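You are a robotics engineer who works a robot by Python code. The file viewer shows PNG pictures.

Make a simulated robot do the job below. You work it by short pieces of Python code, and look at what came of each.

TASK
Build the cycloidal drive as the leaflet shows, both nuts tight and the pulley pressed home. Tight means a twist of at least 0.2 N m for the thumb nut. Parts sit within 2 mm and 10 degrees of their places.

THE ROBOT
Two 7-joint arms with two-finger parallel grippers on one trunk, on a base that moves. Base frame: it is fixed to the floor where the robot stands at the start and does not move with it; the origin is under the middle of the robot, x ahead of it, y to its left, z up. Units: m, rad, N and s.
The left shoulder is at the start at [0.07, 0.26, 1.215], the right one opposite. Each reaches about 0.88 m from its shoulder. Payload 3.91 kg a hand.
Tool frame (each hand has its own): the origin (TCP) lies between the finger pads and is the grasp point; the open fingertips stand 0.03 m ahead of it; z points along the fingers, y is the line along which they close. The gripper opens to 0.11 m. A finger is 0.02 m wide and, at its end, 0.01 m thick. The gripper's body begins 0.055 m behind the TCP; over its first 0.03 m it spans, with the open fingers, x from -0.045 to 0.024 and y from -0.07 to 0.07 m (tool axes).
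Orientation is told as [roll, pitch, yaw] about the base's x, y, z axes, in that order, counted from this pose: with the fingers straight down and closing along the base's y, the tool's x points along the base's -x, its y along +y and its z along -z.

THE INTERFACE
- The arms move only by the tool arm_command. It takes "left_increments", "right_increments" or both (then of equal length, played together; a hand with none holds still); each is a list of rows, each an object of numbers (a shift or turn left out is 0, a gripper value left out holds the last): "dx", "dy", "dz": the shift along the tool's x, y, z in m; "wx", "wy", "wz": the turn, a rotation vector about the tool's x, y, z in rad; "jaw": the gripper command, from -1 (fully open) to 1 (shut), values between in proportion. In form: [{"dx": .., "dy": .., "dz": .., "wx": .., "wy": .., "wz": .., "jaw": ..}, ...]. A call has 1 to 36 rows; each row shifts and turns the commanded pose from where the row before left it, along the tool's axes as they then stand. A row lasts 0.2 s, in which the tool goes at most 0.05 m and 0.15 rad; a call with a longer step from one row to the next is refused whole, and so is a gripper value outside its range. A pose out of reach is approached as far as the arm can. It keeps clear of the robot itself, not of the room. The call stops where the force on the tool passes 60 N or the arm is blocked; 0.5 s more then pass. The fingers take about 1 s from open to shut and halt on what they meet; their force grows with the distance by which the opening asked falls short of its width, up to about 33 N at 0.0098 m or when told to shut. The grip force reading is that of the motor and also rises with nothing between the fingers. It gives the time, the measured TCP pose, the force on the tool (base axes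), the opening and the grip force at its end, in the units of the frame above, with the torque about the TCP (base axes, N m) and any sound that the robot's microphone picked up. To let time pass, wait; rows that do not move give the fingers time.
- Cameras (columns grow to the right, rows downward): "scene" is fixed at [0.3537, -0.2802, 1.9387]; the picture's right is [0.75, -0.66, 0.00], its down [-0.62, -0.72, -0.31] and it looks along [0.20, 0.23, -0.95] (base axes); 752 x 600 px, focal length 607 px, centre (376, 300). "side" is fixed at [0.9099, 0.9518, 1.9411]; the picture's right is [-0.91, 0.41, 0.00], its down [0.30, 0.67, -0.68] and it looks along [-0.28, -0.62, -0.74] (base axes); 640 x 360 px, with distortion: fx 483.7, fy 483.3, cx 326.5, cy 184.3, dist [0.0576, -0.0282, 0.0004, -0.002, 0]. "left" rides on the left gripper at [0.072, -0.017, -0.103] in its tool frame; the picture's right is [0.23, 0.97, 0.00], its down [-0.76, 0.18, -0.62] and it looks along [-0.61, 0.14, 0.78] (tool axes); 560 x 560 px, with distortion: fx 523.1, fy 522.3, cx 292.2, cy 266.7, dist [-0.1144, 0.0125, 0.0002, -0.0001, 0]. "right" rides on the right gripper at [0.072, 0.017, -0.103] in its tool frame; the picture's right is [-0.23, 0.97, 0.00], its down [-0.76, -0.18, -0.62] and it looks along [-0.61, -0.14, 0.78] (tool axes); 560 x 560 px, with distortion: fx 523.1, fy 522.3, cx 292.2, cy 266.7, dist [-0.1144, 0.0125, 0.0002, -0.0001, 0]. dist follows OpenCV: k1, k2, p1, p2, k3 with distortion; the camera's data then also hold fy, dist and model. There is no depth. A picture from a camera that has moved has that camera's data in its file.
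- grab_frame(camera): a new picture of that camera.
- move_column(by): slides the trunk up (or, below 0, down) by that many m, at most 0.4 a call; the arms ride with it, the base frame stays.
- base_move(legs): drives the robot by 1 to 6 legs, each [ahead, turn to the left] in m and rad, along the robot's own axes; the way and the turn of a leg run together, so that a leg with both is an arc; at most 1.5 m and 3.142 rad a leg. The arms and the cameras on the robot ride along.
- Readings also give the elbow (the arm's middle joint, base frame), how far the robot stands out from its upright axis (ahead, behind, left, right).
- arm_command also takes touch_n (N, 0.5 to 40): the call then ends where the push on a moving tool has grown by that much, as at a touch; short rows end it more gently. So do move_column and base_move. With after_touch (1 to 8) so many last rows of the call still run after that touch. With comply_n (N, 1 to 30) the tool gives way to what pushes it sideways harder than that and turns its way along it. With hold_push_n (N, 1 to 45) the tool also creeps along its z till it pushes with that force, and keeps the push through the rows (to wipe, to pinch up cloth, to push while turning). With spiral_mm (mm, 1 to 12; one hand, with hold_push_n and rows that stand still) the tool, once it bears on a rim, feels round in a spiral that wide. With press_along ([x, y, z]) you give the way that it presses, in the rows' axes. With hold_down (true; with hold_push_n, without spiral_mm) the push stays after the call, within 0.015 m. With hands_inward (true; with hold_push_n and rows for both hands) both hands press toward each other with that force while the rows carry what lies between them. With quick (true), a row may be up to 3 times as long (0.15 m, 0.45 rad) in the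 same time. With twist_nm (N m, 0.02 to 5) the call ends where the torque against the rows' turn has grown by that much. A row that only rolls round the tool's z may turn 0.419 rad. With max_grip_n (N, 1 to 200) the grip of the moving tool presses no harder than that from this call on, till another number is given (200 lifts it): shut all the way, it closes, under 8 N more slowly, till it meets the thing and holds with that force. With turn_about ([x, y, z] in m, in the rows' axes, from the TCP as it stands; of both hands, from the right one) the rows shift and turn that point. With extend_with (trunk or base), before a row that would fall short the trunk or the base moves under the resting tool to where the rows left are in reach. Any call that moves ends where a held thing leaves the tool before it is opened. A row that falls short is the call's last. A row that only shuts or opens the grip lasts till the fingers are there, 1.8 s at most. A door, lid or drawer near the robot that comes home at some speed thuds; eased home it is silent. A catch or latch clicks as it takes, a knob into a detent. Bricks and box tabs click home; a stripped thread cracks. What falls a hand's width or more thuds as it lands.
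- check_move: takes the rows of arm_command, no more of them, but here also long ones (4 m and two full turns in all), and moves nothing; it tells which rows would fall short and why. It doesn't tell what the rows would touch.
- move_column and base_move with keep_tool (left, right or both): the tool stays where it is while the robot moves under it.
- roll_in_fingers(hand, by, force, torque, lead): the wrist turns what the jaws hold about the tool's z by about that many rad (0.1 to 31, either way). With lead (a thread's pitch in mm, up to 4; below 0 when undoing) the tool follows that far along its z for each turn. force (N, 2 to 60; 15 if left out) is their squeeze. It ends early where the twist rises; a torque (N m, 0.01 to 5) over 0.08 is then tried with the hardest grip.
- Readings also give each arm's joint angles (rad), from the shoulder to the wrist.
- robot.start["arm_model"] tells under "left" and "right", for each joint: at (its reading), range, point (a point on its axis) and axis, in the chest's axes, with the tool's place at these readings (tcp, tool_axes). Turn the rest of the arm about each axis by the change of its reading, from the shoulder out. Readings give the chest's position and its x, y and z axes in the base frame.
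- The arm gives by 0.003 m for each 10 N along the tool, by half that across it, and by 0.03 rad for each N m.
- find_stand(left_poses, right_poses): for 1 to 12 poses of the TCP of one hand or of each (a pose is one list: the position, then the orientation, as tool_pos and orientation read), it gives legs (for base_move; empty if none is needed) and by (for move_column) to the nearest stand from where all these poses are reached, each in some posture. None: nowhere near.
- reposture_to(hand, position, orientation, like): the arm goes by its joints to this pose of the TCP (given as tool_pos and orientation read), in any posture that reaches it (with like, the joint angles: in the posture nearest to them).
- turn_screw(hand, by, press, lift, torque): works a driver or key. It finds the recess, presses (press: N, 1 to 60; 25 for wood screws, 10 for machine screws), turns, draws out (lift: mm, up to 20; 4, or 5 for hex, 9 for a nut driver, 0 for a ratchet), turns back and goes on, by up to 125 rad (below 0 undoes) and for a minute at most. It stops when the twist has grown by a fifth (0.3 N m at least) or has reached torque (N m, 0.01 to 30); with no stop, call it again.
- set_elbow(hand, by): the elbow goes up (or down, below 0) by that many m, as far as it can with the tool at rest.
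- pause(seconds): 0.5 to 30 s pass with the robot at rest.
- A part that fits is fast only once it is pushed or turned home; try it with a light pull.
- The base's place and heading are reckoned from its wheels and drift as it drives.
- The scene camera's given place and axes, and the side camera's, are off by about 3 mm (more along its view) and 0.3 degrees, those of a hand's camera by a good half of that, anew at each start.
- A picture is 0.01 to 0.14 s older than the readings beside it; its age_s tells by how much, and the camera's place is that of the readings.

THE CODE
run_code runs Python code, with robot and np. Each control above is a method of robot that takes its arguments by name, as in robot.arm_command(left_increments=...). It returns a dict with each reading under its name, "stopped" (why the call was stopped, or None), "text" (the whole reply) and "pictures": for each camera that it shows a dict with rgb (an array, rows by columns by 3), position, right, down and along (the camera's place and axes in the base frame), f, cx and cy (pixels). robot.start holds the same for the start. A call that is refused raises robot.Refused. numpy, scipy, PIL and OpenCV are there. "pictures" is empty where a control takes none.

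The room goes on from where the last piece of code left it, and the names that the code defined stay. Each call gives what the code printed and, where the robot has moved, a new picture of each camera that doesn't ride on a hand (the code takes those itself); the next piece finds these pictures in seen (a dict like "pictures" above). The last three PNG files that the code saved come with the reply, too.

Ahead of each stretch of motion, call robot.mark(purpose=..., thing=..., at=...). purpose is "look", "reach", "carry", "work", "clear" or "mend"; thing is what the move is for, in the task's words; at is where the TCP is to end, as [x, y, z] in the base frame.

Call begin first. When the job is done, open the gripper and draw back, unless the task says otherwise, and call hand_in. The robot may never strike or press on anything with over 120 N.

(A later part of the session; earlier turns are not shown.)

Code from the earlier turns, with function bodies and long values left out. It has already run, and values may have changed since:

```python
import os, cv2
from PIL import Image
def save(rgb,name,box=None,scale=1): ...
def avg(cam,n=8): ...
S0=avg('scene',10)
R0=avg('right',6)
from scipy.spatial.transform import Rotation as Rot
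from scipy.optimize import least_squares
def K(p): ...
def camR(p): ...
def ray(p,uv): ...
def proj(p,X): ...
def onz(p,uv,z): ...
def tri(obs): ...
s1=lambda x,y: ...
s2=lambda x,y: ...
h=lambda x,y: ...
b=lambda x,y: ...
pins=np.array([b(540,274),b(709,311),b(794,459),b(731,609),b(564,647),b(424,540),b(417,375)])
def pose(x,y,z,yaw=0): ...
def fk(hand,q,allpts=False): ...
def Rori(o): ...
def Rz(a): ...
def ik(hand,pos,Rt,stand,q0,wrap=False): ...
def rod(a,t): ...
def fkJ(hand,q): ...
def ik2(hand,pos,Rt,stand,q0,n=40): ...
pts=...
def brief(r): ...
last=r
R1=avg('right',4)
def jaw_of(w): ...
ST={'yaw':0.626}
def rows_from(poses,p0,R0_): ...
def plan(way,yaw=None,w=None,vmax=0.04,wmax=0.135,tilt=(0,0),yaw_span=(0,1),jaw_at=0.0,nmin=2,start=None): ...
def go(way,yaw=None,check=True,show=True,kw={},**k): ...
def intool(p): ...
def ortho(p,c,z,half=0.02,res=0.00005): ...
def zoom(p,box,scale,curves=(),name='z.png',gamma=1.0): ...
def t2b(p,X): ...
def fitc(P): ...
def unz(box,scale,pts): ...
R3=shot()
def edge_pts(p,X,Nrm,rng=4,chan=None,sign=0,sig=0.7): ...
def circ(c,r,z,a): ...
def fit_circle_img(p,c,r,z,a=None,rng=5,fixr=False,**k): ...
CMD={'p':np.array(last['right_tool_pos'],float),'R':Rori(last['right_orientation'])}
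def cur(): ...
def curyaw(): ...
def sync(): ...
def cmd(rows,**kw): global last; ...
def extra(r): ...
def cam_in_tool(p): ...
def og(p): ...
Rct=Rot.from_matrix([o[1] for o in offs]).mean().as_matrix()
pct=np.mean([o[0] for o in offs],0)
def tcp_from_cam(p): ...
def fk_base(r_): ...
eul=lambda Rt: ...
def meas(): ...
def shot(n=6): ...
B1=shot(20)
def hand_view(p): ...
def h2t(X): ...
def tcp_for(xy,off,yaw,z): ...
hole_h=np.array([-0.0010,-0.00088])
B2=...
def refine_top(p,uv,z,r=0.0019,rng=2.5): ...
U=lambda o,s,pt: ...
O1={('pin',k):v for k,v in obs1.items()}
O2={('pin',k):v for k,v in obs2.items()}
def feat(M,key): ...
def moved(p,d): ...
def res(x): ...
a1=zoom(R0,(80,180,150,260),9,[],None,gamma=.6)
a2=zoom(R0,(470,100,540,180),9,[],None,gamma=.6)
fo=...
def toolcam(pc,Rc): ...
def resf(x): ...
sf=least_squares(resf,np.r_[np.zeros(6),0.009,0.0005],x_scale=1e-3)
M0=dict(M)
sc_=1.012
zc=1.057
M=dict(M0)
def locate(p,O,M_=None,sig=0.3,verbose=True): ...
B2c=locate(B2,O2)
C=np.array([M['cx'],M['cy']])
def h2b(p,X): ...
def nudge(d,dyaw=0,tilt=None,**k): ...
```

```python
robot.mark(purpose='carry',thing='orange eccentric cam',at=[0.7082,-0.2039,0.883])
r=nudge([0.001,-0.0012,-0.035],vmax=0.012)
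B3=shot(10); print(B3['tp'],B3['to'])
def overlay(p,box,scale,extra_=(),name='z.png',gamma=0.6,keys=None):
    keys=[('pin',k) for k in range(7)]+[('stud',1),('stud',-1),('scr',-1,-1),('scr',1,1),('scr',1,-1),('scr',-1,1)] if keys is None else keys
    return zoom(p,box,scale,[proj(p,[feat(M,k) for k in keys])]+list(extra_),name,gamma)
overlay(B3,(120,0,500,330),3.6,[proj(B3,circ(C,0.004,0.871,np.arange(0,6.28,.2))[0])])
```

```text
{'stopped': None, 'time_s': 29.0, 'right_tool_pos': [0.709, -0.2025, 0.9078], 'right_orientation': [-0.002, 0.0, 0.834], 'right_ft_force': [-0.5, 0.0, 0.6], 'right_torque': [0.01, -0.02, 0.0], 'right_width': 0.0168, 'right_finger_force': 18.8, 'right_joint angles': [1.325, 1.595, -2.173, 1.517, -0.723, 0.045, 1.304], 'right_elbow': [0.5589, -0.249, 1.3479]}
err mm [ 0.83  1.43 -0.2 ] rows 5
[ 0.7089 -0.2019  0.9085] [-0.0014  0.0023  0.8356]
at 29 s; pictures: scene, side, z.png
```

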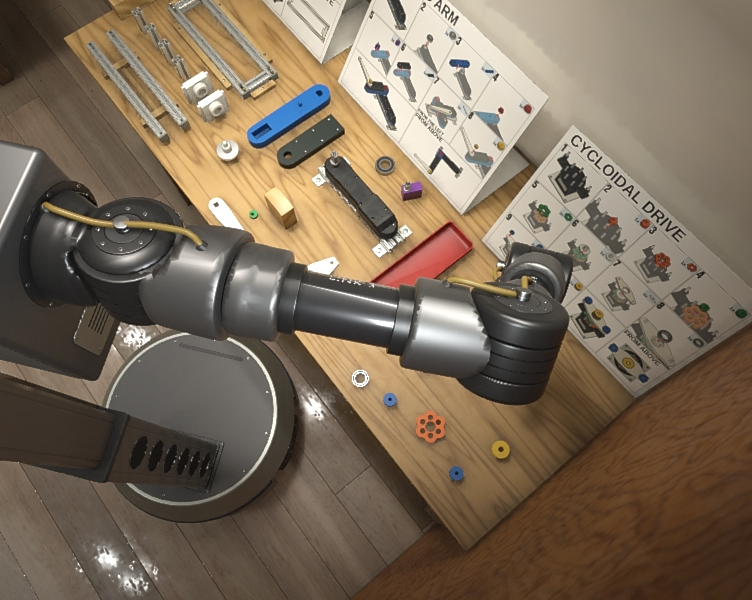

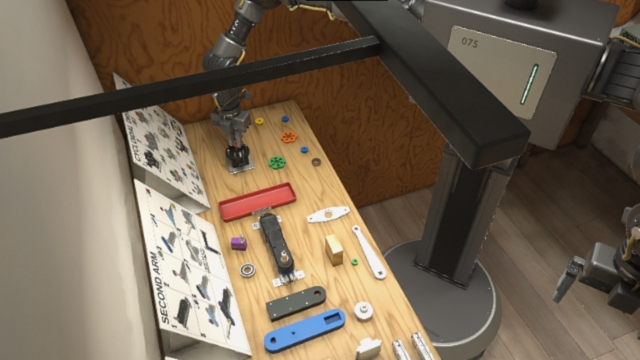

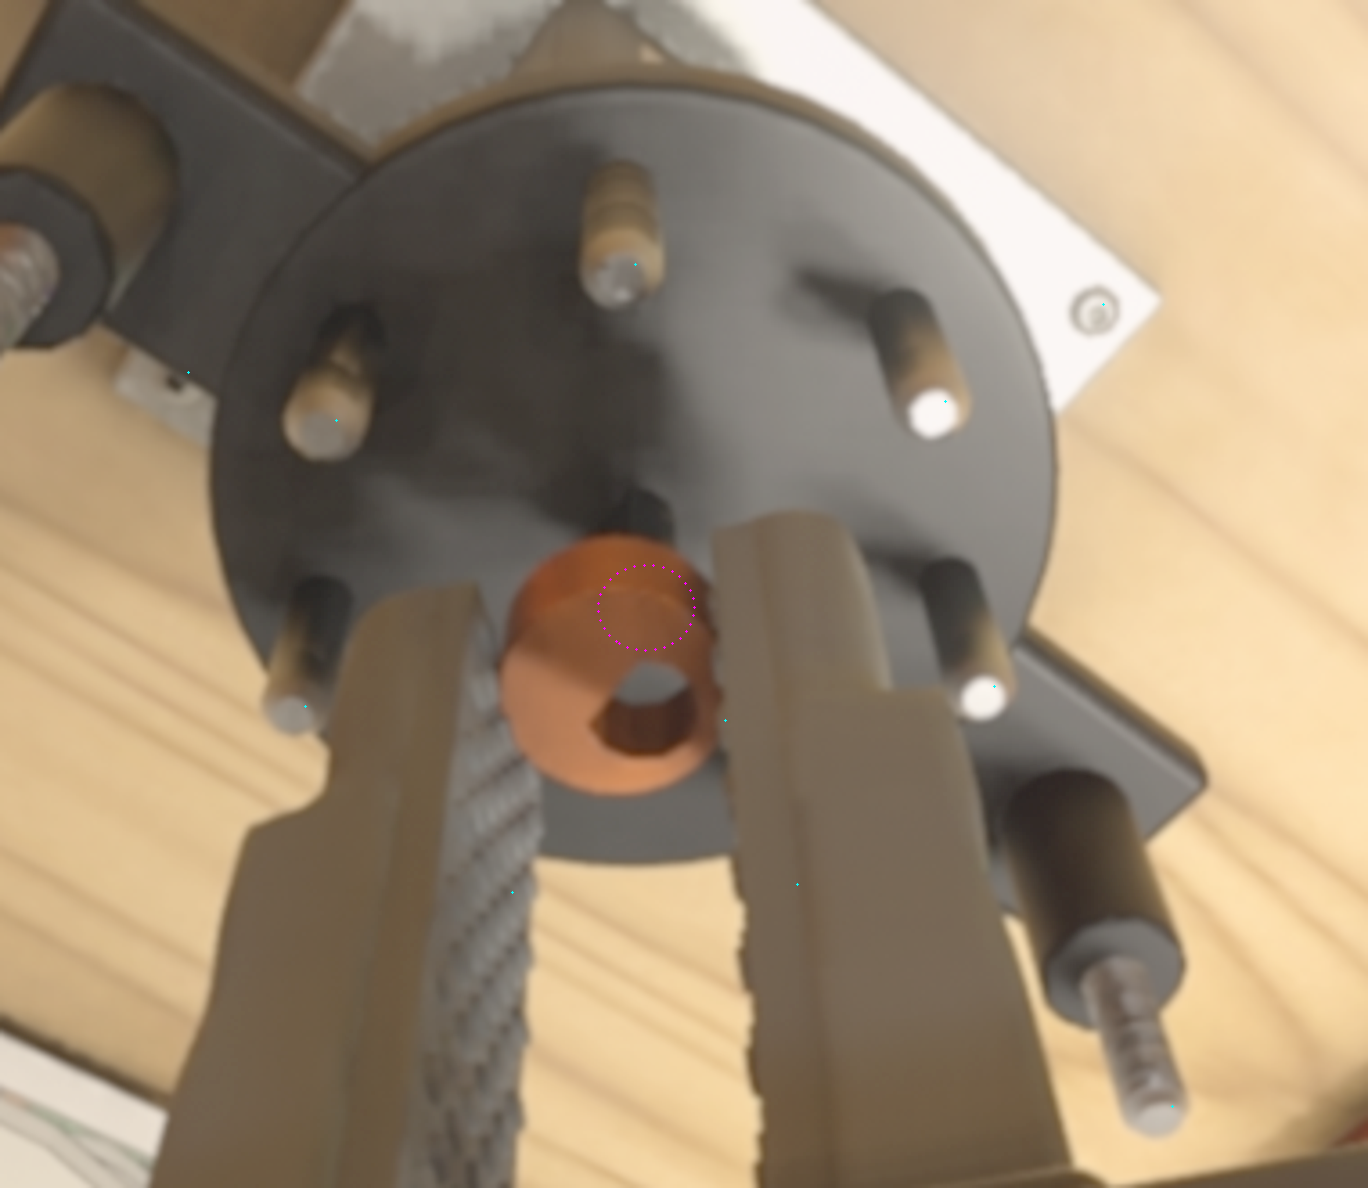

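```python
def clicks(o,s,d): return {k:U(o,s,v) for k,v in d.items()}
O3=clicks((120,0),3.6,{('pin',0):(322,433),('pin',6):(619,280),('pin',5):(932,413),('pin',4):(982,697),('pin',1):(292,715),('stud',-1):(1157,1116),('scr',-1,-1):(1094,310),('scr',1,1):(176,380)})
B3c=locate(B3,O3)
print('hole now',(h2b(B3c,[*hole_h,-0.0308])[0]-[*C,0])*1e3,'ecc az',np.degrees(B3c['to'][2])+220.7-360,np.degrees(M['az']))
q=hand_view(B3); c,rr,sd,e=fit_circle_img(q,(0.001,0.0007),0.009,-0.0228,rng=3); print(c*1e3,rr*1e3,sd)
o=ortho(hand_view(B3),(0,0),-0.0228,half=0.012,res=0.000025); o=(255*(o/255.)**.7).astype(np.uint8)
cv2.circle(o,(int(479.5-hole_h[1]/0.000025),int(479.5-hole_h[0]/0.000025)),int(0.0044/0.000025),(0,255,255),1)
Image.fromarray(o).save('z2.png')
```

```text
d [-1.2476  0.4408 -0.5886  0.6675 -0.8254 -0.5491] res [-0.1 -0.1  0.3 -1.  -0.3 -0.1 -0.2 -0.2  0.1  0.5  0.6  0.3 -0.2  0.3  0.6 -0.1] 
tcp [ 707.616  -201.4876  907.8654] [-0.0016  0.0012  0.8351] cmd [ 708.1732 -203.9318  908.    ] [0.    0.    0.829]
hole now [  0.0313   0.7235 877.0629] ecc az -91.4526239181452 -91.8696418476465
[0.7363 0.6067] 8.987050351654512 0.06976580558308056
at 29 s; pictures: z2.png
```

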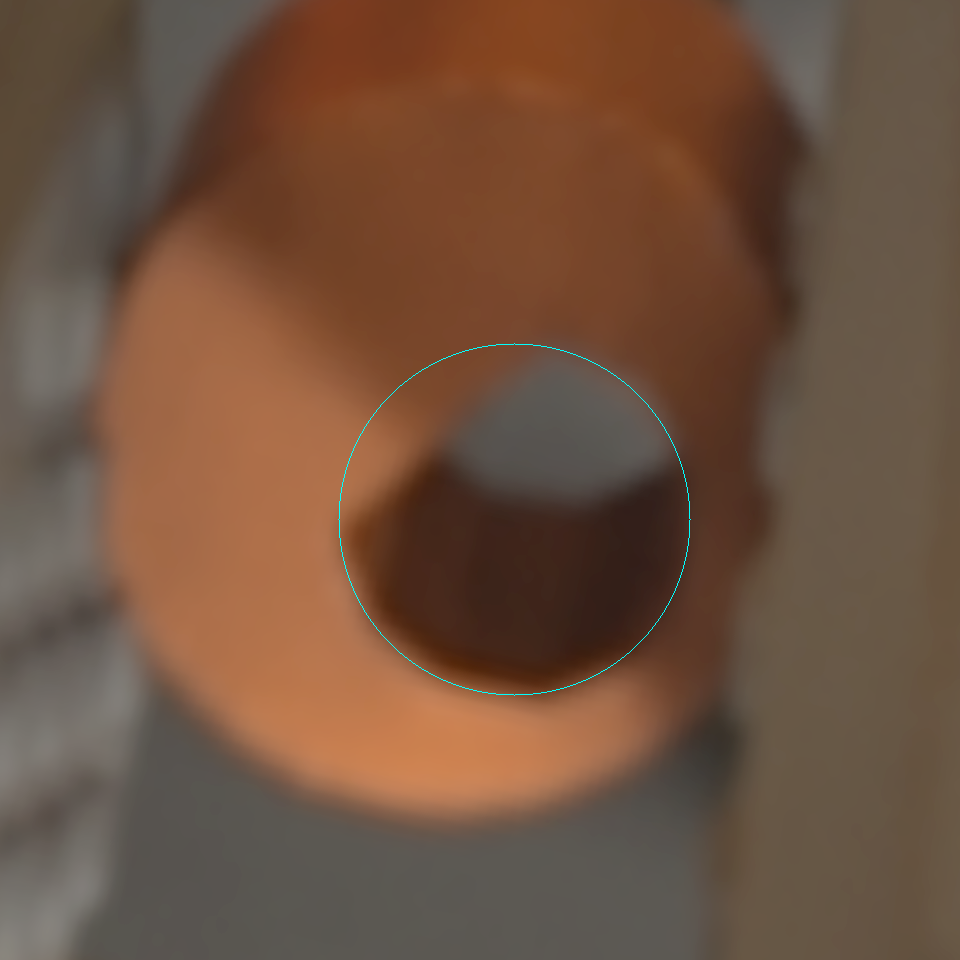

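```python
def onx(p,uv,x):
    v=ray(p,uv); t=(x-p['position'][0])/v[:,0]; return p['position']+v*t[:,None]
print('finger profile',onx(hand_view(B1),np.array([(795,367),(890,375),(917,478),(955,480),(985,610),(1043,808),(630,405),(550,435),(527,550),(472,577),(390,885)])/2.5,0.0095)*1e3)
def brow(d,**k):
    v=CMD['R'].T@np.array(d,float); return dict(dx=float(v[0]),dy=float(v[1]),dz=float(v[2]),**k)
robot.mark(purpose='carry',thing='orange eccentric cam',at=[0.7082,-0.2046,0.883])
rows=[brow([0,-0.0007,-0.002])]+[brow([0,0,-0.0015])]*7+[brow([0,0,-0.0025])]*4+[brow([0,0,-0.001])]*7
r=cmd(rows,touch_n=5); brief(r)
B4=shot(8); print(B4['tp'],B4['to'])
overlay(B4,(120,0,500,330),3.6)
```

```text
finger profile [[  9.5     -9.0556 -29.5265]
 [  9.5    -19.0125 -22.9468]
 [  9.5    -19.3853  -1.3635]
 [  9.5    -22.6938   0.2515]
 [  9.5    -22.3363  20.2269]
 [  9.5    -22.8003  42.4326]
 [  9.5      9.7985 -28.83  ]
 [  9.5     18.8356 -25.7194]
 [  9.5     18.4804  -2.4294]
 [  9.5     23.6757   0.427 ]
 [  9.5     23.6397  39.691 ]]
{'stopped': "stopped in row 6 (right hand): the force on the tool changed by as much as was asked; the commanded pose now lies on the row's line, as far along as the tool got", 'time_s': 30.8, 'right_tool_pos': [0.7097, -0.2038, 0.9014], 'right_orientation': [-0.002, 0.0, 0.834], 'right_ft_force': [0.7, 1.3, 0.7], 'right_torque': [0.04, -0.01, 0.0], 'right_width': 0.0168, 'right_finger_force': 19.1, 'right_joint angles': [1.304, 1.58, -2.187, 1.501, -0.688, 0.056, 1.309], 'right_elbow': [0.5606, -0.2464, 1.3439]}
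[ 0.7079 -0.2038  0.9008] [-0.0002 -0.001   0.8357]
at 31 s; pictures: scene, side, z.png
```

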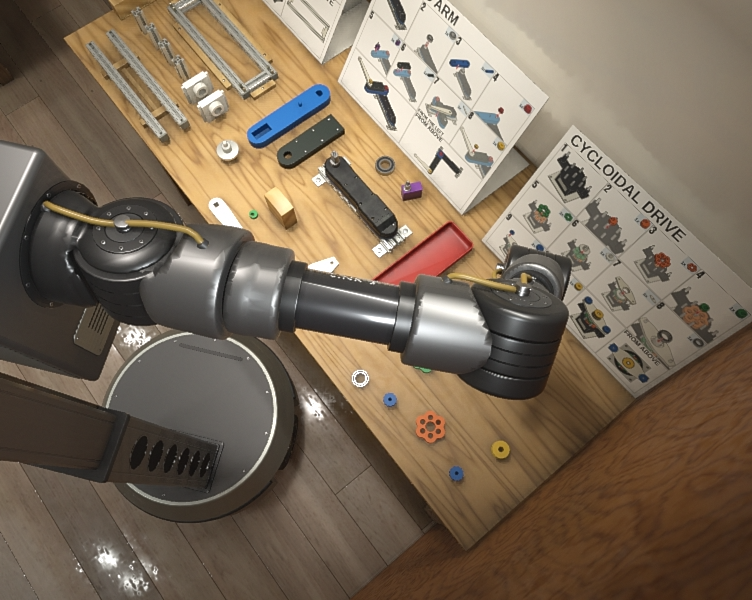

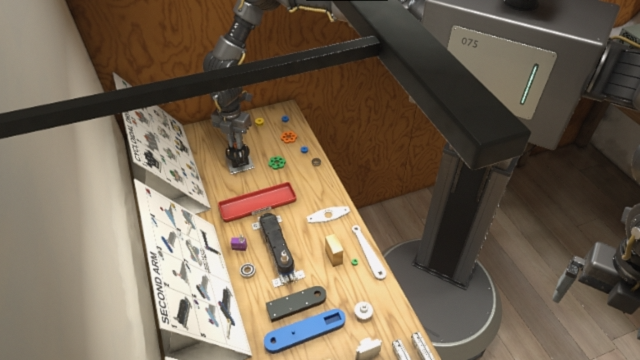

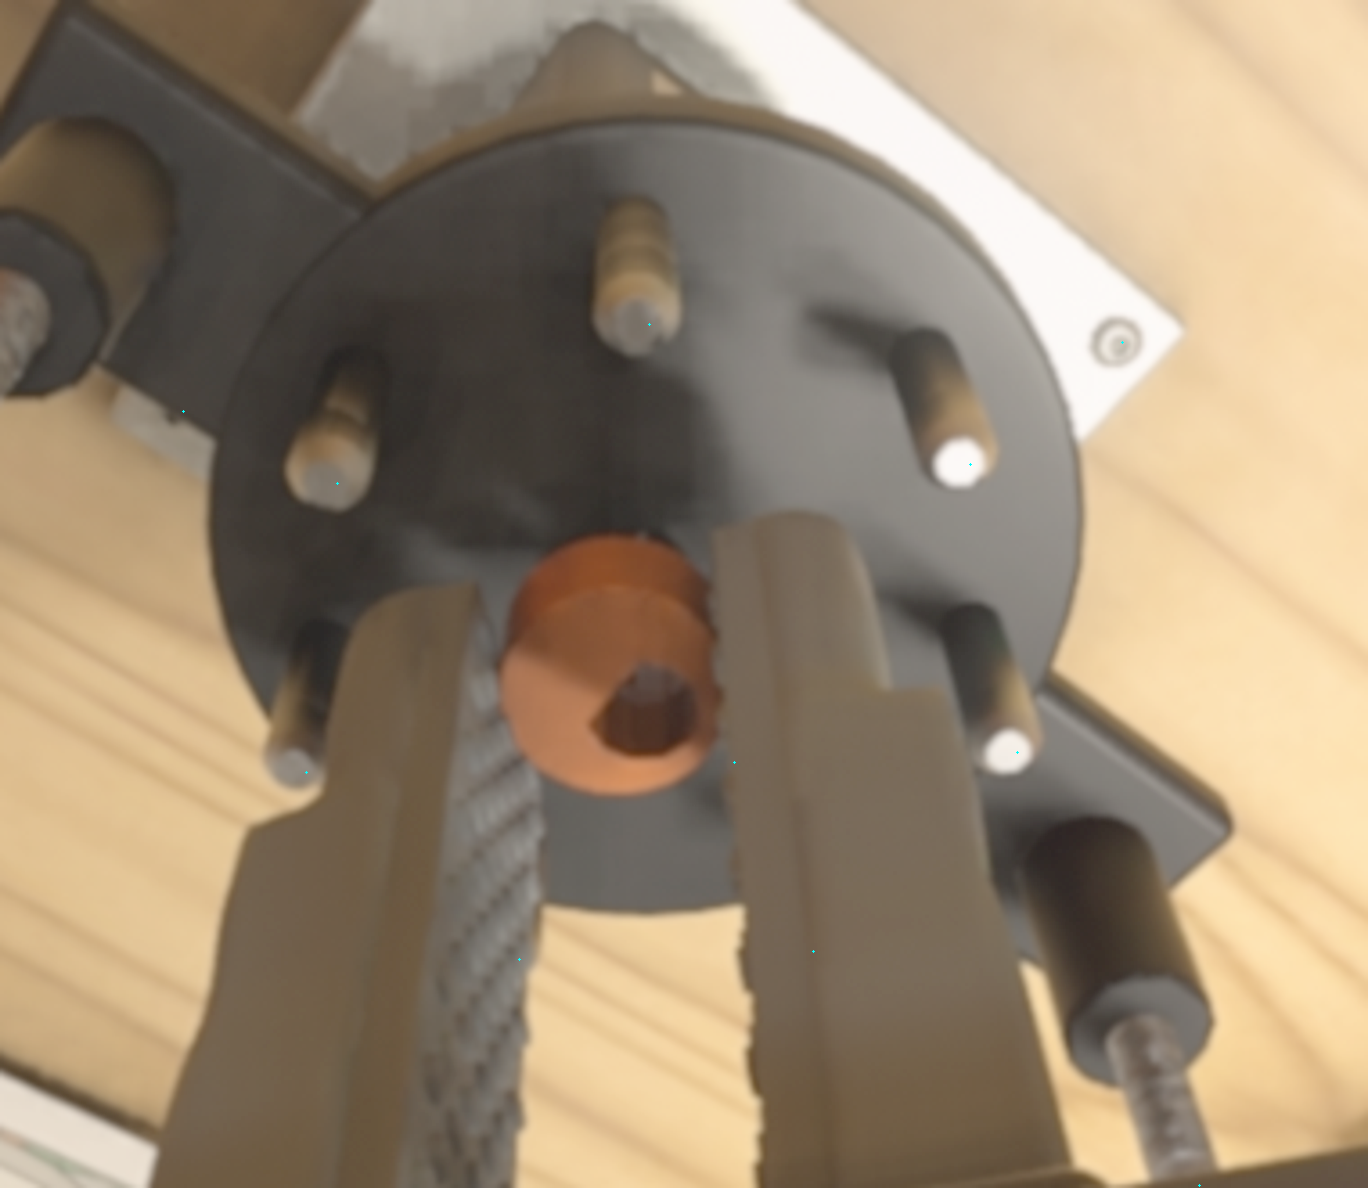

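```python
O4=clicks((120,0),3.6,{('pin',0):(327,484),('pin',6):(636,325),('pin',5):(959,463),('pin',4):(1008,750),('pin',1):(293,766),('scr',-1,-1):(1116,341)})
B4c=locate(B4,O4)
print('hole now',(h2b(B4c,[*hole_h,-0.0308])[0]-[*C,0])*1e3,'ecc az',np.degrees(B4c['to'][2])+220.7-360,np.degrees(M['az']))
zoom(B4,(270,165,330,225),15,[],'z.png',gamma=0.5)
print(last['text'][-900:])
```

```text
d [-0.4799  0.6169  0.0839 -0.2204 -0.4117 -1.6808] res [-0.1  0.   0.3 -0.3 -0.1 -0.  -0.   0.2  1.1  1.8 -0.1 -0. ] 
tcp [ 707.4168 -203.1743  900.8568] [-0.0007 -0.0011  0.834 ] cmd [ 707.8967 -203.7911  900.7729] [-0.0002 -0.001   0.8357]
hole now [ -0.139   -0.8904 870.0574] ecc az -91.5159588974143 -91.8696418476465
1
left_joint angles: [2.169, 0.606, -2.019, 1.597, -1.478, 0.48, 2.475]
left_elbow: [0.1326, 0.7933, 1.5422]
right_tool_pos: [0.7097, -0.2038, 0.9014]
right_orientation: [-0.002, 0.0, 0.834]
right_ft_force: [0.7, 1.3, 0.7]
right_torque: [0.04, -0.01, 0.0]
right_width: 0.0168
right_finger_force: 19.1
right_joint angles: [1.304, 1.58, -2.187, 1.501, -0.688, 0.056, 1.309]
right_elbow: [0.5606, -0.2464, 1.3439]
right joints allow a turn about the tool's z of: [1.571, -4.189]
trunk travel left (down, up): [-0.879, 0.061]
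robot x, y, heading: [0.1181, 0.2232, 0.633]
stands out: [0.602, 0.284, 0.534, 0.752]
chest position: [0.1158, 0.2201, 1.369]
chest axes: [[0.8102, 0.5861, -0.0001], [-0.5861, 0.8102, 0.0002], [0.0002, -0.0001, 1.0]]
stopped in row 6 (right hand): the force on the tool changed by as much as was asked; the commanded pose now lies on the row's line, as far along as the tool got
at 31 s; pictures: z.png
```

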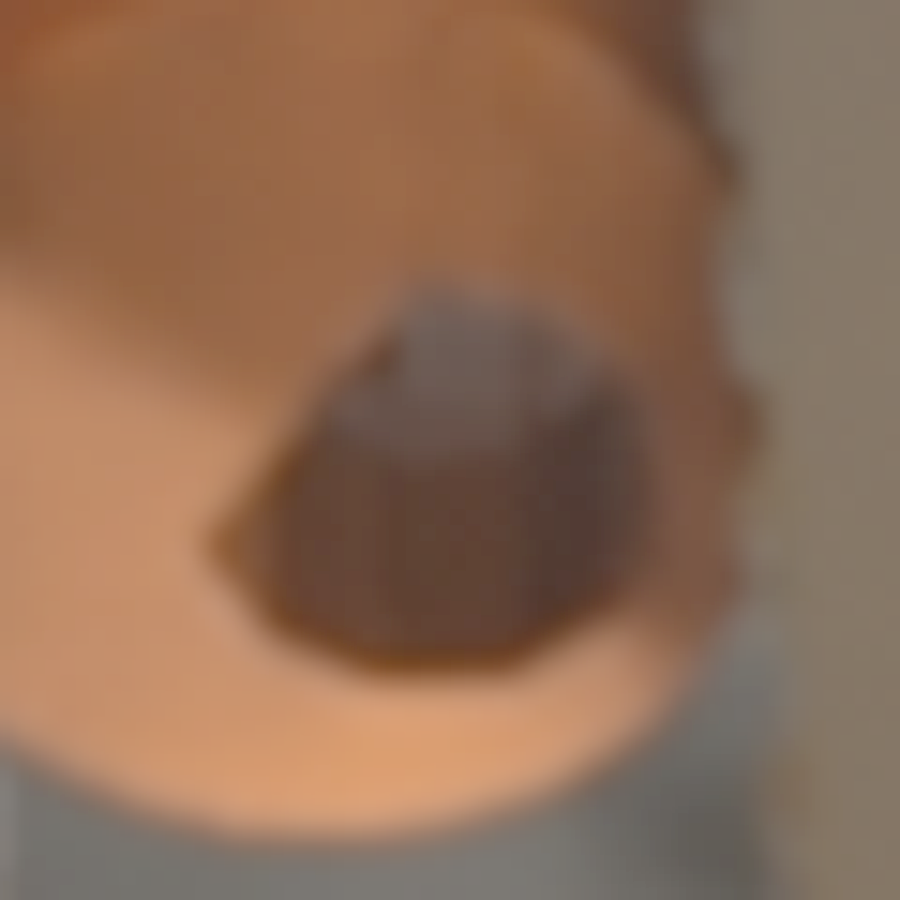

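```python
rows=[brow([0.00015,0.0009,0.0002]),{}]+[brow([0,0,-0.001])]*4+[brow([0,0,-0.0025])]*4+[brow([0,0,-0.001])]*8
r=cmd(rows,touch_n=6); brief(r)
B5=shot(8); print(B5['tp'],B5['to'])
overlay(B5,(100,0,520,360),3.3)
```

```text
{'stopped': "stopped in row 16 (right hand): the force on the tool changed by as much as was asked; the commanded pose now lies on the row's line, as far along as the tool got", 'time_s': 34.5, 'right_tool_pos': [0.7093, -0.2031, 0.8826], 'right_orientation': [-0.002, 0.0, 0.834], 'right_ft_force': [0.7, 0.3, 1.5], 'right_torque': [0.03, 0.0, -0.03], 'right_width': 0.0168, 'right_finger_force': 19.1, 'right_joint angles': [1.25, 1.531, -2.218, 1.463, -0.604, 0.075, 1.34], 'right_elbow': [0.5739, -0.2357, 1.3362]}
[ 0.7084 -0.2022  0.883 ] [-0.0029  0.0016  0.835 ]
at 34 s; pictures: scene, side, z.png
```

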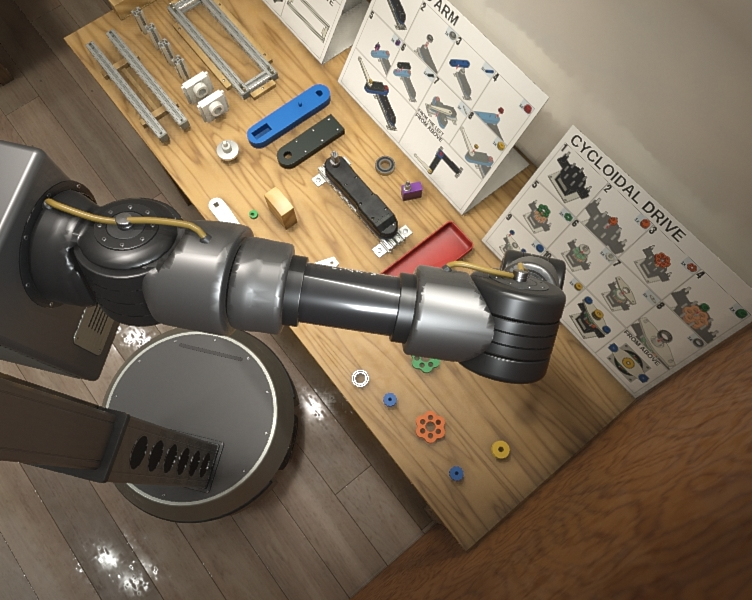

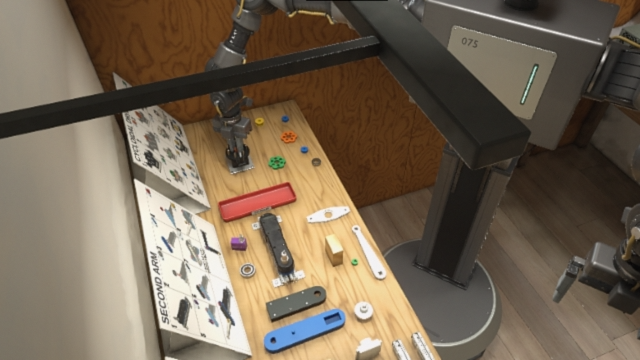

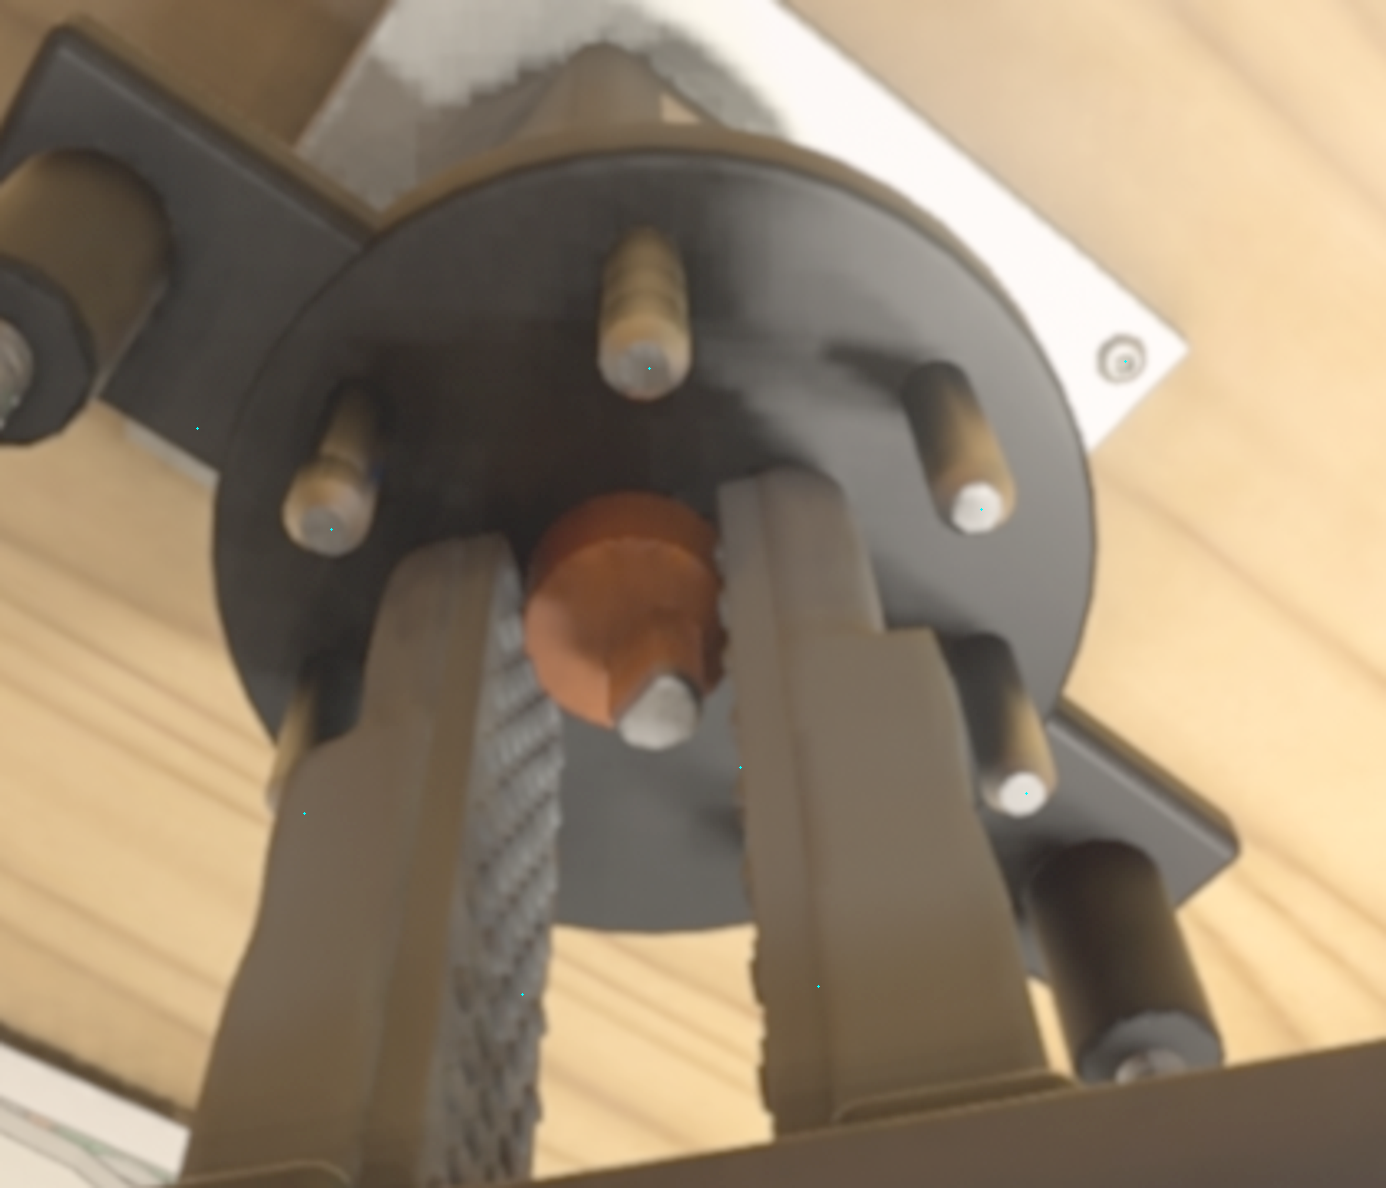

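```python
def cyc(t,R=0.030,e=0.0025,rp=0.0033,N=7):
    # valley at t=0 on +x
    x=R*np.cos(t)-e*np.cos(N*t); y=R*np.sin(t)-e*np.sin(N*t)
    dx=-R*np.sin(t)+e*N*np.sin(N*t); dy=R*np.cos(t)-e*N*np.cos(N*t); n=np.c_[dy,-dx]/np.hypot(dx,dy)[:,None]
    return np.c_[x,y]-rp*n,n
TT=np.linspace(0,2*np.pi,180,endpoint=False)
def disc_curve(c,ang,z,rp=0.0033,e=0.0025,t=TT):
    P,n=cyc(t,rp=rp,e=e); Rm=Rz(ang)[:2,:2]
    return np.c_[P@Rm.T+c[:2],np.full(len(P),z)],np.c_[n@Rm.T,np.zeros(len(P))]
def fit_disc(p,c,ang,z,hole_ph,rp=0.0033,free=(),rng=4,rh=0.0047,Rh=0.0175,rb=0.0093,mask=None):
    """ang: azimuth of a valley; hole_ph: 30 deg for orange, 0 for green"""
    x=dict(cx=c[0],cy=c[1],ang=ang,z=z,rp=rp,rh=rh,Rh=Rh,rb=rb,e=0.0025); keys=['cx','cy','ang']+list(free)
    a12=np.arange(0,6.28,0.35); a24=np.arange(0,6.28,0.2)
    def curves(x):
        cc=np.array([x['cx'],x['cy']]); L=[disc_curve(cc,x['ang'],x['z'],x['rp'],x['e']),circ(cc,x['rb'],x['z'],a24)]
        for k in range(6):
            a=x['ang']+hole_ph+k*np.pi/3; L.append(circ(cc+x['Rh']*np.array([np.cos(a),np.sin(a)]),x['rh'],x['z'],a12))
        return np.vstack([l[0] for l in L]),np.vstack([l[1] for l in L])
    for it in range(4):
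        X,N=curves(x); e,nn,g=edge_pts(p,X,N,rng if it<2 else 1.5)
        ok=(g>4)&(e>2).all(1)&(e<557).all(1)
        if mask is not None: ok&=mask(e)
        def f(v):
            y=dict(x); y.update(zip(keys,v)); return ((proj(p,curves(y)[0])-e)*nn).sum(1)[ok]
        s=least_squares(f,[x[k] for k in keys],x_scale=[0.03 if k=='ang' else 1e-3 for k in keys],loss='cauchy',f_scale=0.4); x.update(zip(keys,s.x))
    x['med']=np.median(np.abs(s.fun))*1e-3
    return x,proj(p,curves(x)[0])
fm=lambda x:{k:(round(float(np.degrees(v)),2) if k=='ang' else round(float(v)*1e3,2)) for k,v in x.items()}
B1c=locate(B1,O1)
g0=onz(B1c,[(263/2.5,369/2.5),(265/2.5,300/2.5)],0.808); ga=np.arctan2(*(g0[1]-g0[0])[[1,0]]); print(g0,np.linalg.norm(g0[1]-g0[0]))
GD,cv_=fit_disc(B1c,g0[0],ga,0.808,0,free=('rp','rh','Rh','rb','e')); print(fm(GD))
zoom(B1,(45,85,170,200),9,[cv_,proj(B1c,disc_curve(np.array([GD['cx'],GD['cy']]),GD['ang'],0.800,GD['rp'])[0])],'z.png')
n1=onz(B1c,[(146/2.5-.3,713/2.5-.3)],0.812); print('nut1',n1)
# scene camera into the present frame
cor=[(feat(M,('pin',k)),pins[i]) for i,k in enumerate((3,2,1,0,6,5,4))]+[(feat(M,('stud',-1)),b(381,144)),(feat(M,('stud',1)),b(878,702)),(feat(M,('scr',-1,-1)),b(198,512)),(feat(M,('scr',1,-1)),b(523,886)),(feat(M,('scr',1,1)),b(840,624))]
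cor+=[([.4767,.0530,.808],s1(387,642))]*4+[([GD['cx'],GD['cy'],.808],s1(754,760))]*2
S0['tp']=np.array([0.6,-0.1,0.8]); S0['to']=np.zeros(3)
sS=least_squares(lambda d:np.r_[np.concatenate([(proj(moved(S0,d),X)[0]-uv)/0.3 for X,uv in cor]),d[:3]/0.006,d[3:]/[.005,.005,.015]],np.zeros(6),x_scale=1e-3)
Sc=moved(S0,sS.x); print(sS.x*1e3,np.round(sS.fun,1))
for k,z in (('gcam',.808),('odisc',.808),('gdisc',.808),('bear',.807),('nut1',.812),('nut2',.812),('pul',.814),('bridge',.808),('br1',.808),('br2',.808),('flange',.843)): print(k,onz(Sc,[pts[k][0][1]],z)[0])
od=onz(Sc,[s1(769,981),s1(769,951)],0.808); OD,cv_=fit_disc(Sc,od[0],np.arctan2(*(od[1]-od[0])[[1,0]])-np.pi/6,0.808,np.pi/6,rp=GD['rp'],rh=GD['rh'],Rh=GD['Rh'],rb=GD['rb'],rng=2); print(fm(OD))
```

```text
d [ 0.4193  0.5238  0.4774 -0.4867 -0.0667 -0.6127] res [ 0.4  0.1  0.  -0.1 -0.1 -0.1 -0.1 -0.1 -0.4  1.3  0.1  0.2  0.1 -0.8 -0.2  0.2  0.1 -0.  -0.   0.1] 
tcp [ 695.3261 -197.6539  964.9225] [ 0.0003  0.0031 -2.2614] cmd [ 708.4465 -202.2196  883.0249] [-0.0029  0.0016  0.835 ]
[[ 0.5944 -0.145   0.808 ]
 [ 0.6094 -0.1383  0.808 ]] 0.0164259323273526
{'cx': 594.13, 'cy': -144.93, 'ang': 23.92, 'z': 808.0, 'rp': 3.34, 'rh': 4.87, 'Rh': 16.62, 'rb': 9.23, 'e': 2.4, 'med': 0.12}
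nut1 [[ 0.487  -0.1615  0.812 ]]
[ 4.8491  4.8787 -0.5617 -4.2838  0.9103  7.2598] [ 0.6 -0.4  0.5 -0.7  0.5 -0.5  0.3 -0.2  0.6 -0.2  0.2  0.5 -0.5  0.1 -0.5 -0.7  0.8  0.2  0.  -0.3  0.1 -0.4 -0.2 -0.5  0.8 -0.1  0.8 -0.1  0.8 -0.1  0.8
 -0.1 -2.8  1.6 -2.8  1.6  0.8  0.8 -0.1 -0.9  0.2  0.5]
Traceback (most recent call last):
  File "code33", line 41, in <module>
    for k,z in (('gcam',.808),('odisc',.808),('gdisc',.808),('bear',.807),('nut1',.812),('nut2',.812),('pul',.814),('bridge',.808),('br1',.808),('br2',.808),('flange',.843)): print(k,onz(Sc,[pts[k][0][1]],z)[0])
                                                                                                                                                                                               ~~~^^^
IndexError: only integers, slices (`:`), ellipsis (`...`), numpy.newaxis (`None`) and integer or boolean arrays are valid indices
at 34 s; pictures: z.png
```

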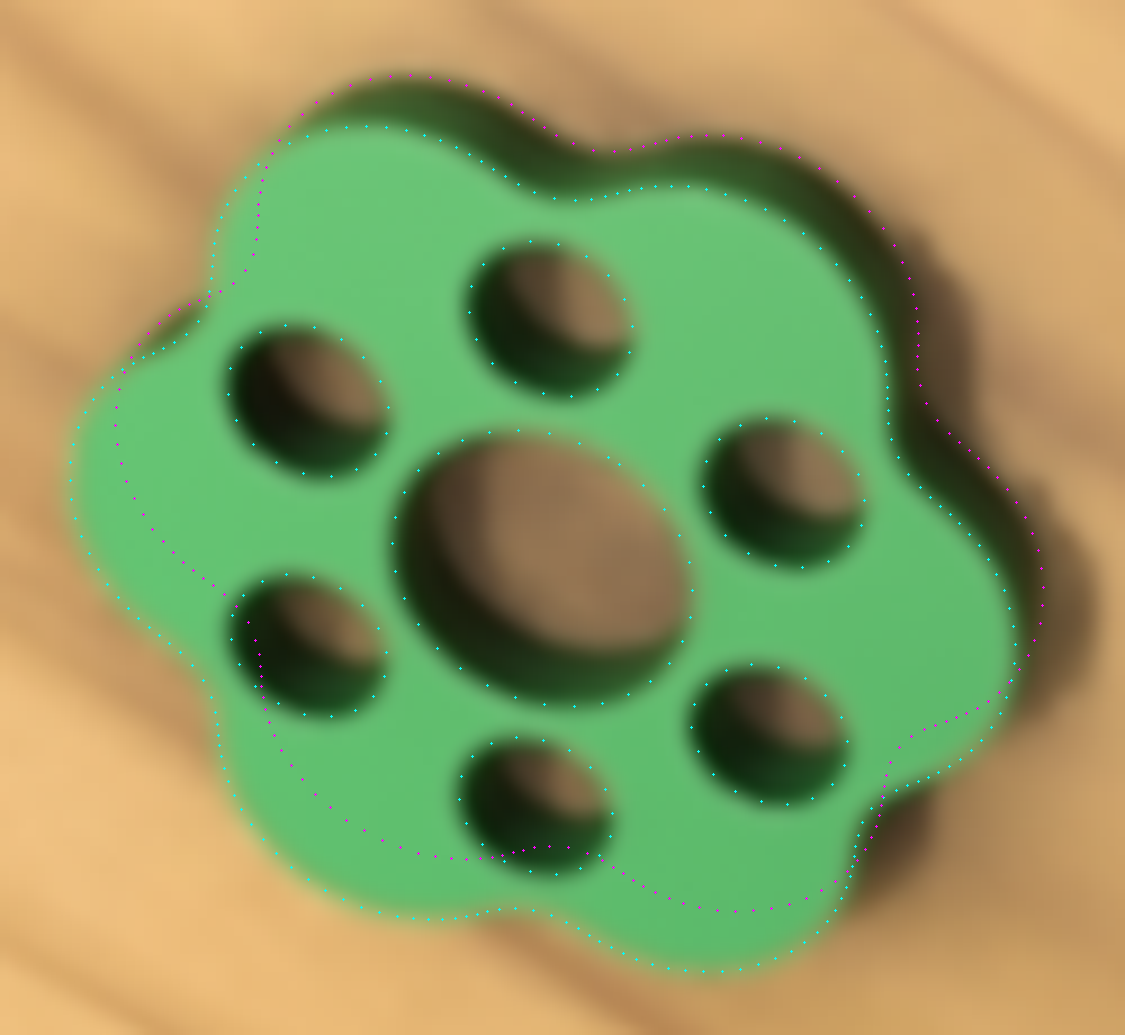

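```python
PX={'gcam':(s1(203,301),.808),'odisc':(s1(769,981),.808),'gdisc':(s1(754,760),.808),'bear':(s1(545,827),.807),'nut1':(s1(640,894),.812),'nut2':(s1(853,1131),.812),'pul':(s1(995,1054),.814),'bridge':(s1(380,504),.808),'br1':(s1(305,553),.808),'br2':(s1(454,457),.808),'flange':(s1(113,72),.843)}
LOC={k:onz(Sc,[v[0]],v[1])[0] for k,v in PX.items()}
for k,v in LOC.items(): print(k,v)
od=onz(Sc,[s1(769,981),s1(769,951)],0.808); OD,cv_=fit_disc(Sc,od[0],np.arctan2(*(od[1]-od[0])[[1,0]])-np.pi/6,0.808,np.pi/6,rp=GD['rp'],rh=GD['rh'],Rh=GD['Rh'],rb=GD['rb'],rng=2); print(fm(OD))
PINS=0.030*np.c_[np.cos(np.arange(7)*2*np.pi/7),np.sin(np.arange(7)*2*np.pi/7)]
def grip_eval(cen,valley,axis,shift,gap=0.0,hw=0.010,th=0.010):
    P=cyc(np.linspace(0,2*np.pi,1440))[0]@Rz(valley)[:2,:2].T
    u=np.array([np.cos(axis),np.sin(axis)]); v=np.array([-u[1],u[0]]); a=P@u; l=P@v; out=[]
    for sg in (1,-1):
        m=np.abs(l-shift)<=hw; i=np.argmax(np.where(m,sg*a,-1)); f=sg*a[i]
        pa=sg*((PINS-cen)@u); pl=(PINS-cen)@v
        da=np.maximum(np.maximum(f+gap-pa,pa-(f+gap+th)),0); dl=np.maximum(np.abs(pl-shift)-hw,0)
        out+=[f*1e3,l[i]*1e3,(np.hypot(da,dl).min()-0.003)*1e3]
    return np.round(out,1)
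for sh in (-5,-6,-7): print('orange',sh,grip_eval(np.array([.0025,0]),0,np.pi/2,sh*1e-3))
for ax in (60,63,65,67):
    for sh in (5,6,7): print('green',ax,sh,grip_eval(np.array([-.0025,0]),np.pi/6,np.radians(ax),sh*1e-3))
```

```text
gcam [0.5291 0.3069 0.808 ]
odisc [ 0.516  -0.2468  0.808 ]
gdisc [ 0.596  -0.1453  0.808 ]
bear [ 0.4761 -0.095   0.807 ]
nut1 [ 0.4921 -0.1615  0.812 ]
nut2 [ 0.4956 -0.3385  0.812 ]
pul [ 0.5846 -0.3599  0.814 ]
bridge [0.5286 0.1253 0.808 ]
br1 [0.4737 0.1303 0.808 ]
br2 [0.5831 0.1196 0.808 ]
flange [0.5781 0.4568 0.843 ]
{'cx': 516.3, 'cy': -247.01, 'ang': 17.33, 'z': 808.0, 'rp': 3.34, 'rh': 4.87, 'Rh': 16.62, 'rb': 9.23, 'e': 2.5, 'med': 0.13}
orange -5 [29.2  0.   1.2 29.2  0.   1.2]
orange -6 [29.2  0.   2.2 29.2  0.   2.2]
orange -7 [29.2  0.   2.7 29.2  0.   2.7]
green 60 5 [29.2  0.  -1.4 29.2  0.1  2.7]
green 60 6 [29.2  0.  -0.4 29.2  0.1  2.7]
green 60 7 [29.2  0.   0.6 29.2  0.1  2.7]
green 63 5 [29.2 -0.9  0.2 29.2  1.   1.7]
green 63 6 [29.2 -0.9  1.2 29.2  1.   2.7]
green 63 7 [29.2 -0.9  2.  29.2  1.   3.4]
green 65 5 [29.1 -1.6  1.3 29.1  1.5  0.7]
green 65 6 [29.1 -1.6  1.4 29.1  1.5  1.7]
green 65 7 [29.1 -1.6  1.4 29.1  1.5  2.6]
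green 67 5 [29.1 -2.1  0.8 29.1  2.2 -0.4]
green 67 6 [29.1 -2.1  0.8 29.1  2.2  0.6]
green 67 7 [29.1 -2.1  0.8 29.1  2.2  1.6]
at 34 s; pictures: none, as the robot has not moved
```

```python
robot.mark(purpose='clear',thing='orange eccentric cam',at=[0.708,-0.202,0.93])
r=cmd([dict(jaw=jaw_of(0.023))]); print(r['right_width'],r['right_ft_force'])
yw=np.radians(17.33+30-90-240)
offO=np.array([-0.006,0.0007])
tgt=tcp_for((OD['cx'],OD['cy']),offO,yw,0.868)
way=[[*CMD['p'][:2],0.915],[0.69,-0.205,0.945],[0.57,-0.24,0.925],tgt]
rows,_=plan(way,yw,w=0.078,jaw_at=0.25,yaw_span=(0.15,1)); c=robot.check_move(right_increments=rows); print(len(rows),c['text'])
def go(way,yaw=None,check=True,show=True,kw={},settle=0,**k):
    rows,yaw=plan(way,yaw,**k); rows=rows+[{}]*settle
    for i in range(0,len(rows),36):
        part=rows[i:i+36]
        if check:
            c=robot.check_move(right_increments=part)
            if 'short' in c['text']: raise RuntimeError(c['text'])
        r=cmd(part,**kw)
        if r['stopped']: break
    ST['yaw']=yaw
    if show: brief(r); print('err mm',np.round((np.array(r['right_tool_pos'])-way[-1])*1e3,2),'rows',len(rows))
    return r
robot.mark(purpose='reach',thing='orange cycloid disc',at=tgt.tolist())
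r=go(way,yw,w=0.078,jaw_at=0.25,yaw_span=(0.15,1),settle=1)
H1=shot(8); print(H1['tp'],H1['to'])
x,cv_=fit_disc(H1,(OD['cx'],OD['cy']),OD['ang'],0.808,np.pi/6,rp=GD['rp'],rh=GD['rh'],Rh=GD['Rh'],rb=GD['rb'],rng=7,free=('z',)); print(fm(x))
zoom(H1,(0,0,560,400),2.5,[cv_],'z.png')
```

```text
0.0231 [0.3, 0.3, -0.6]
9 every row is in reach
{'stopped': None, 'time_s': 38.1, 'right_tool_pos': [0.5145, -0.2521, 0.8666], 'right_orientation': [0.0, -0.002, 1.348], 'right_ft_force': [-0.1, -0.9, 0.4], 'right_torque': [0.0, 0.01, -0.02], 'right_width': 0.0785, 'right_finger_force': 0.1, 'right_joint angles': [0.948, 1.669, -2.506, 1.794, -0.014, -0.164, 0.773], 'right_elbow': [0.5206, -0.2752, 1.3681]}
err mm [ 0.2   0.61 -1.4 ] rows 10
[ 0.5133 -0.2522  0.8669] [ 0.0021 -0.0027  1.3488]
{'cx': 515.92, 'cy': -246.47, 'ang': 17.63, 'z': 808.4, 'rp': 3.34, 'rh': 4.87, 'Rh': 16.62, 'rb': 9.23, 'e': 2.5, 'med': 0.25}
at 38 s; pictures: scene, side, z.png
```

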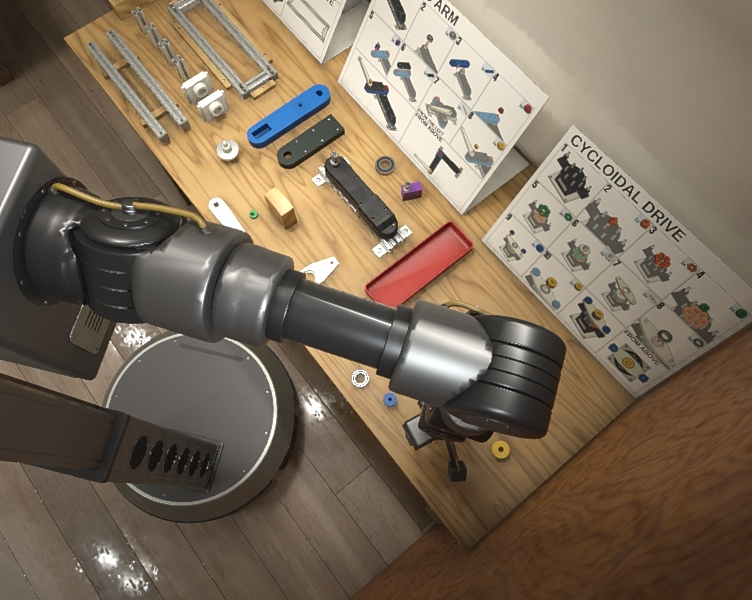

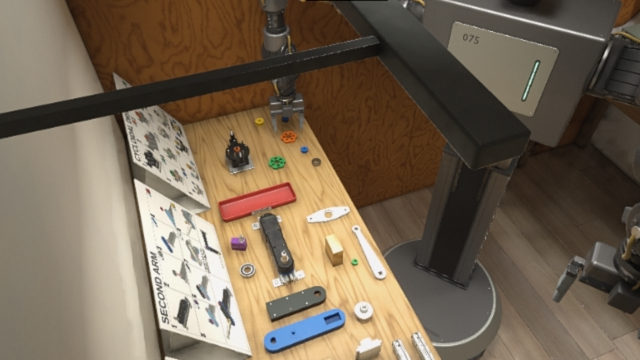

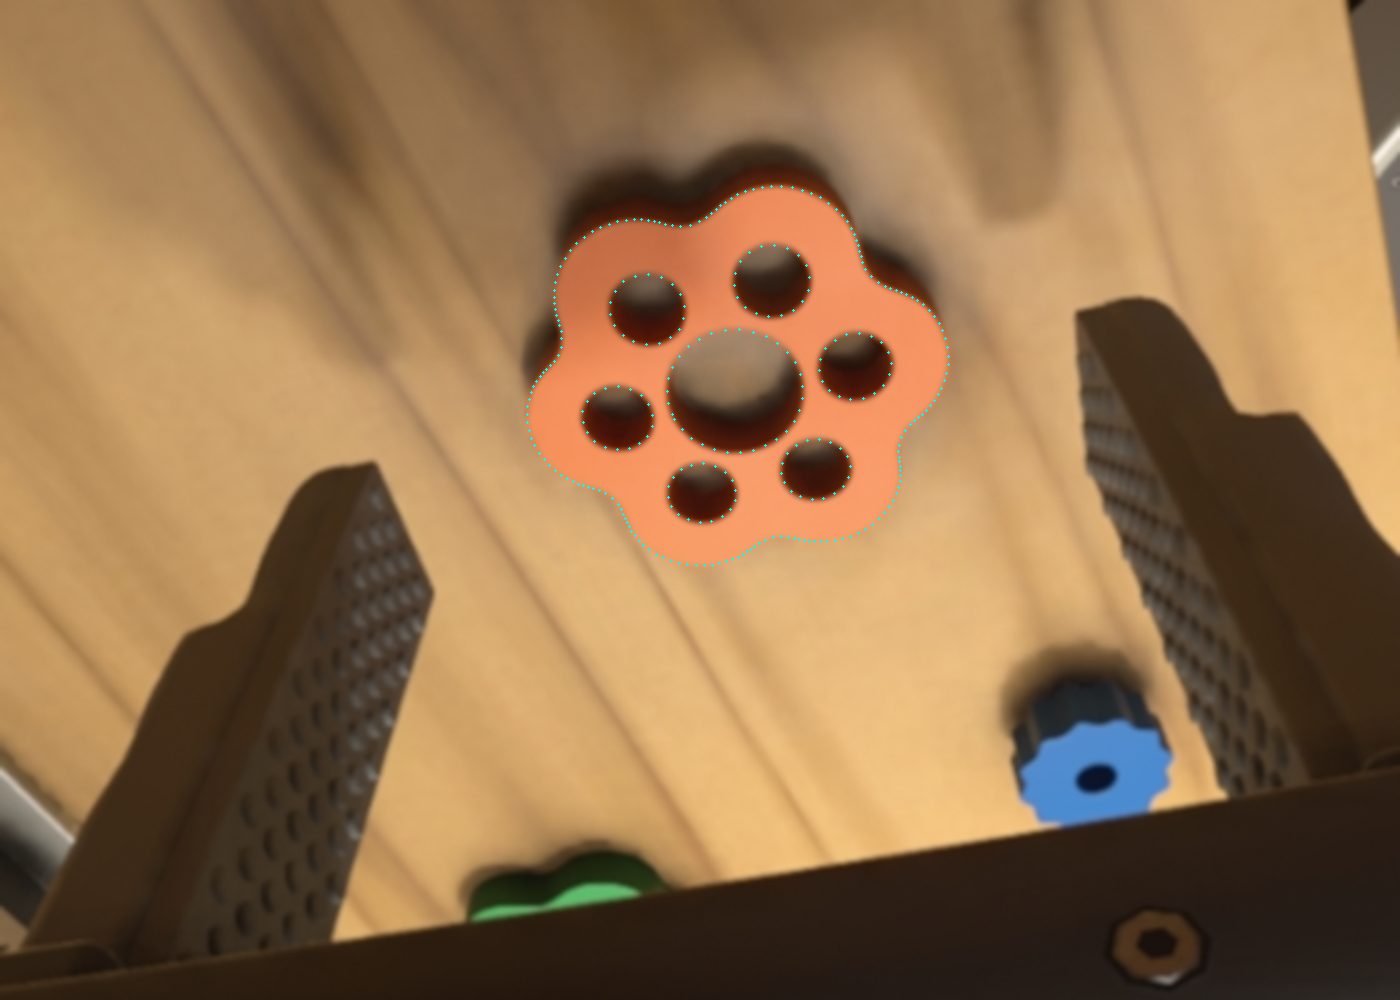

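```python
yw=x['ang']+np.radians(-300)
d=tcp_for((x['cx'],x['cy']),offO,yw,0.8318)-H1['tp']; print(d)
robot.mark(purpose='reach',thing='orange cycloid disc',at=(H1['tp']+d).tolist())
dy_=(yw-H1['to'][2]+np.pi)%(2*np.pi)-np.pi
rows,yy=plan([CMD['p']+d],curyaw()+dy_,vmax=0.012,w=0.066)
r=cmd(rows+[{},dict(jaw=1.0)],max_grip_n=20); ST['yaw']=yy; brief(r)
H2=shot(8); print(H2['tp'],H2['to'])
zt_=0.808-H2['tp'][2]
xo,cv_=fit_disc(hand_view(H2),offO,np.radians(0),zt_,np.pi/6,rp=GD['rp'],rh=GD['rh'],Rh=GD['Rh'],rb=GD['rb'],rng=6,free=('z',)); print(fm(xo),zt_)
zoom(H2,(130,80,470,340),4,[cv_],'z.png')
```

```text
[ 0.0007  0.     -0.0351]
{'stopped': None, 'time_s': 40.4, 'right_tool_pos': [0.5164, -0.2524, 0.8329], 'right_orientation': [0.003, -0.002, 1.352], 'right_ft_force': [-0.9, 0.4, 0.0], 'right_torque': [-0.03, -0.03, -0.02], 'right_width': 0.0568, 'right_finger_force': 18.5, 'right_joint angles': [0.749, 1.531, -2.449, 1.703, 0.131, -0.159, 0.855], 'right_elbow': [0.5516, -0.2513, 1.334]}
[ 0.5156 -0.2529  0.8328] [ 0.002  -0.0016  1.3526]
{'cx': -5.92, 'cy': 0.5, 'ang': 0.06, 'z': -23.83, 'rp': 3.34, 'rh': 4.87, 'Rh': 16.62, 'rb': 9.23, 'e': 2.5, 'med': 0.25} -0.02477608763169281
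at 40 s; pictures: scene, side, z.png
```

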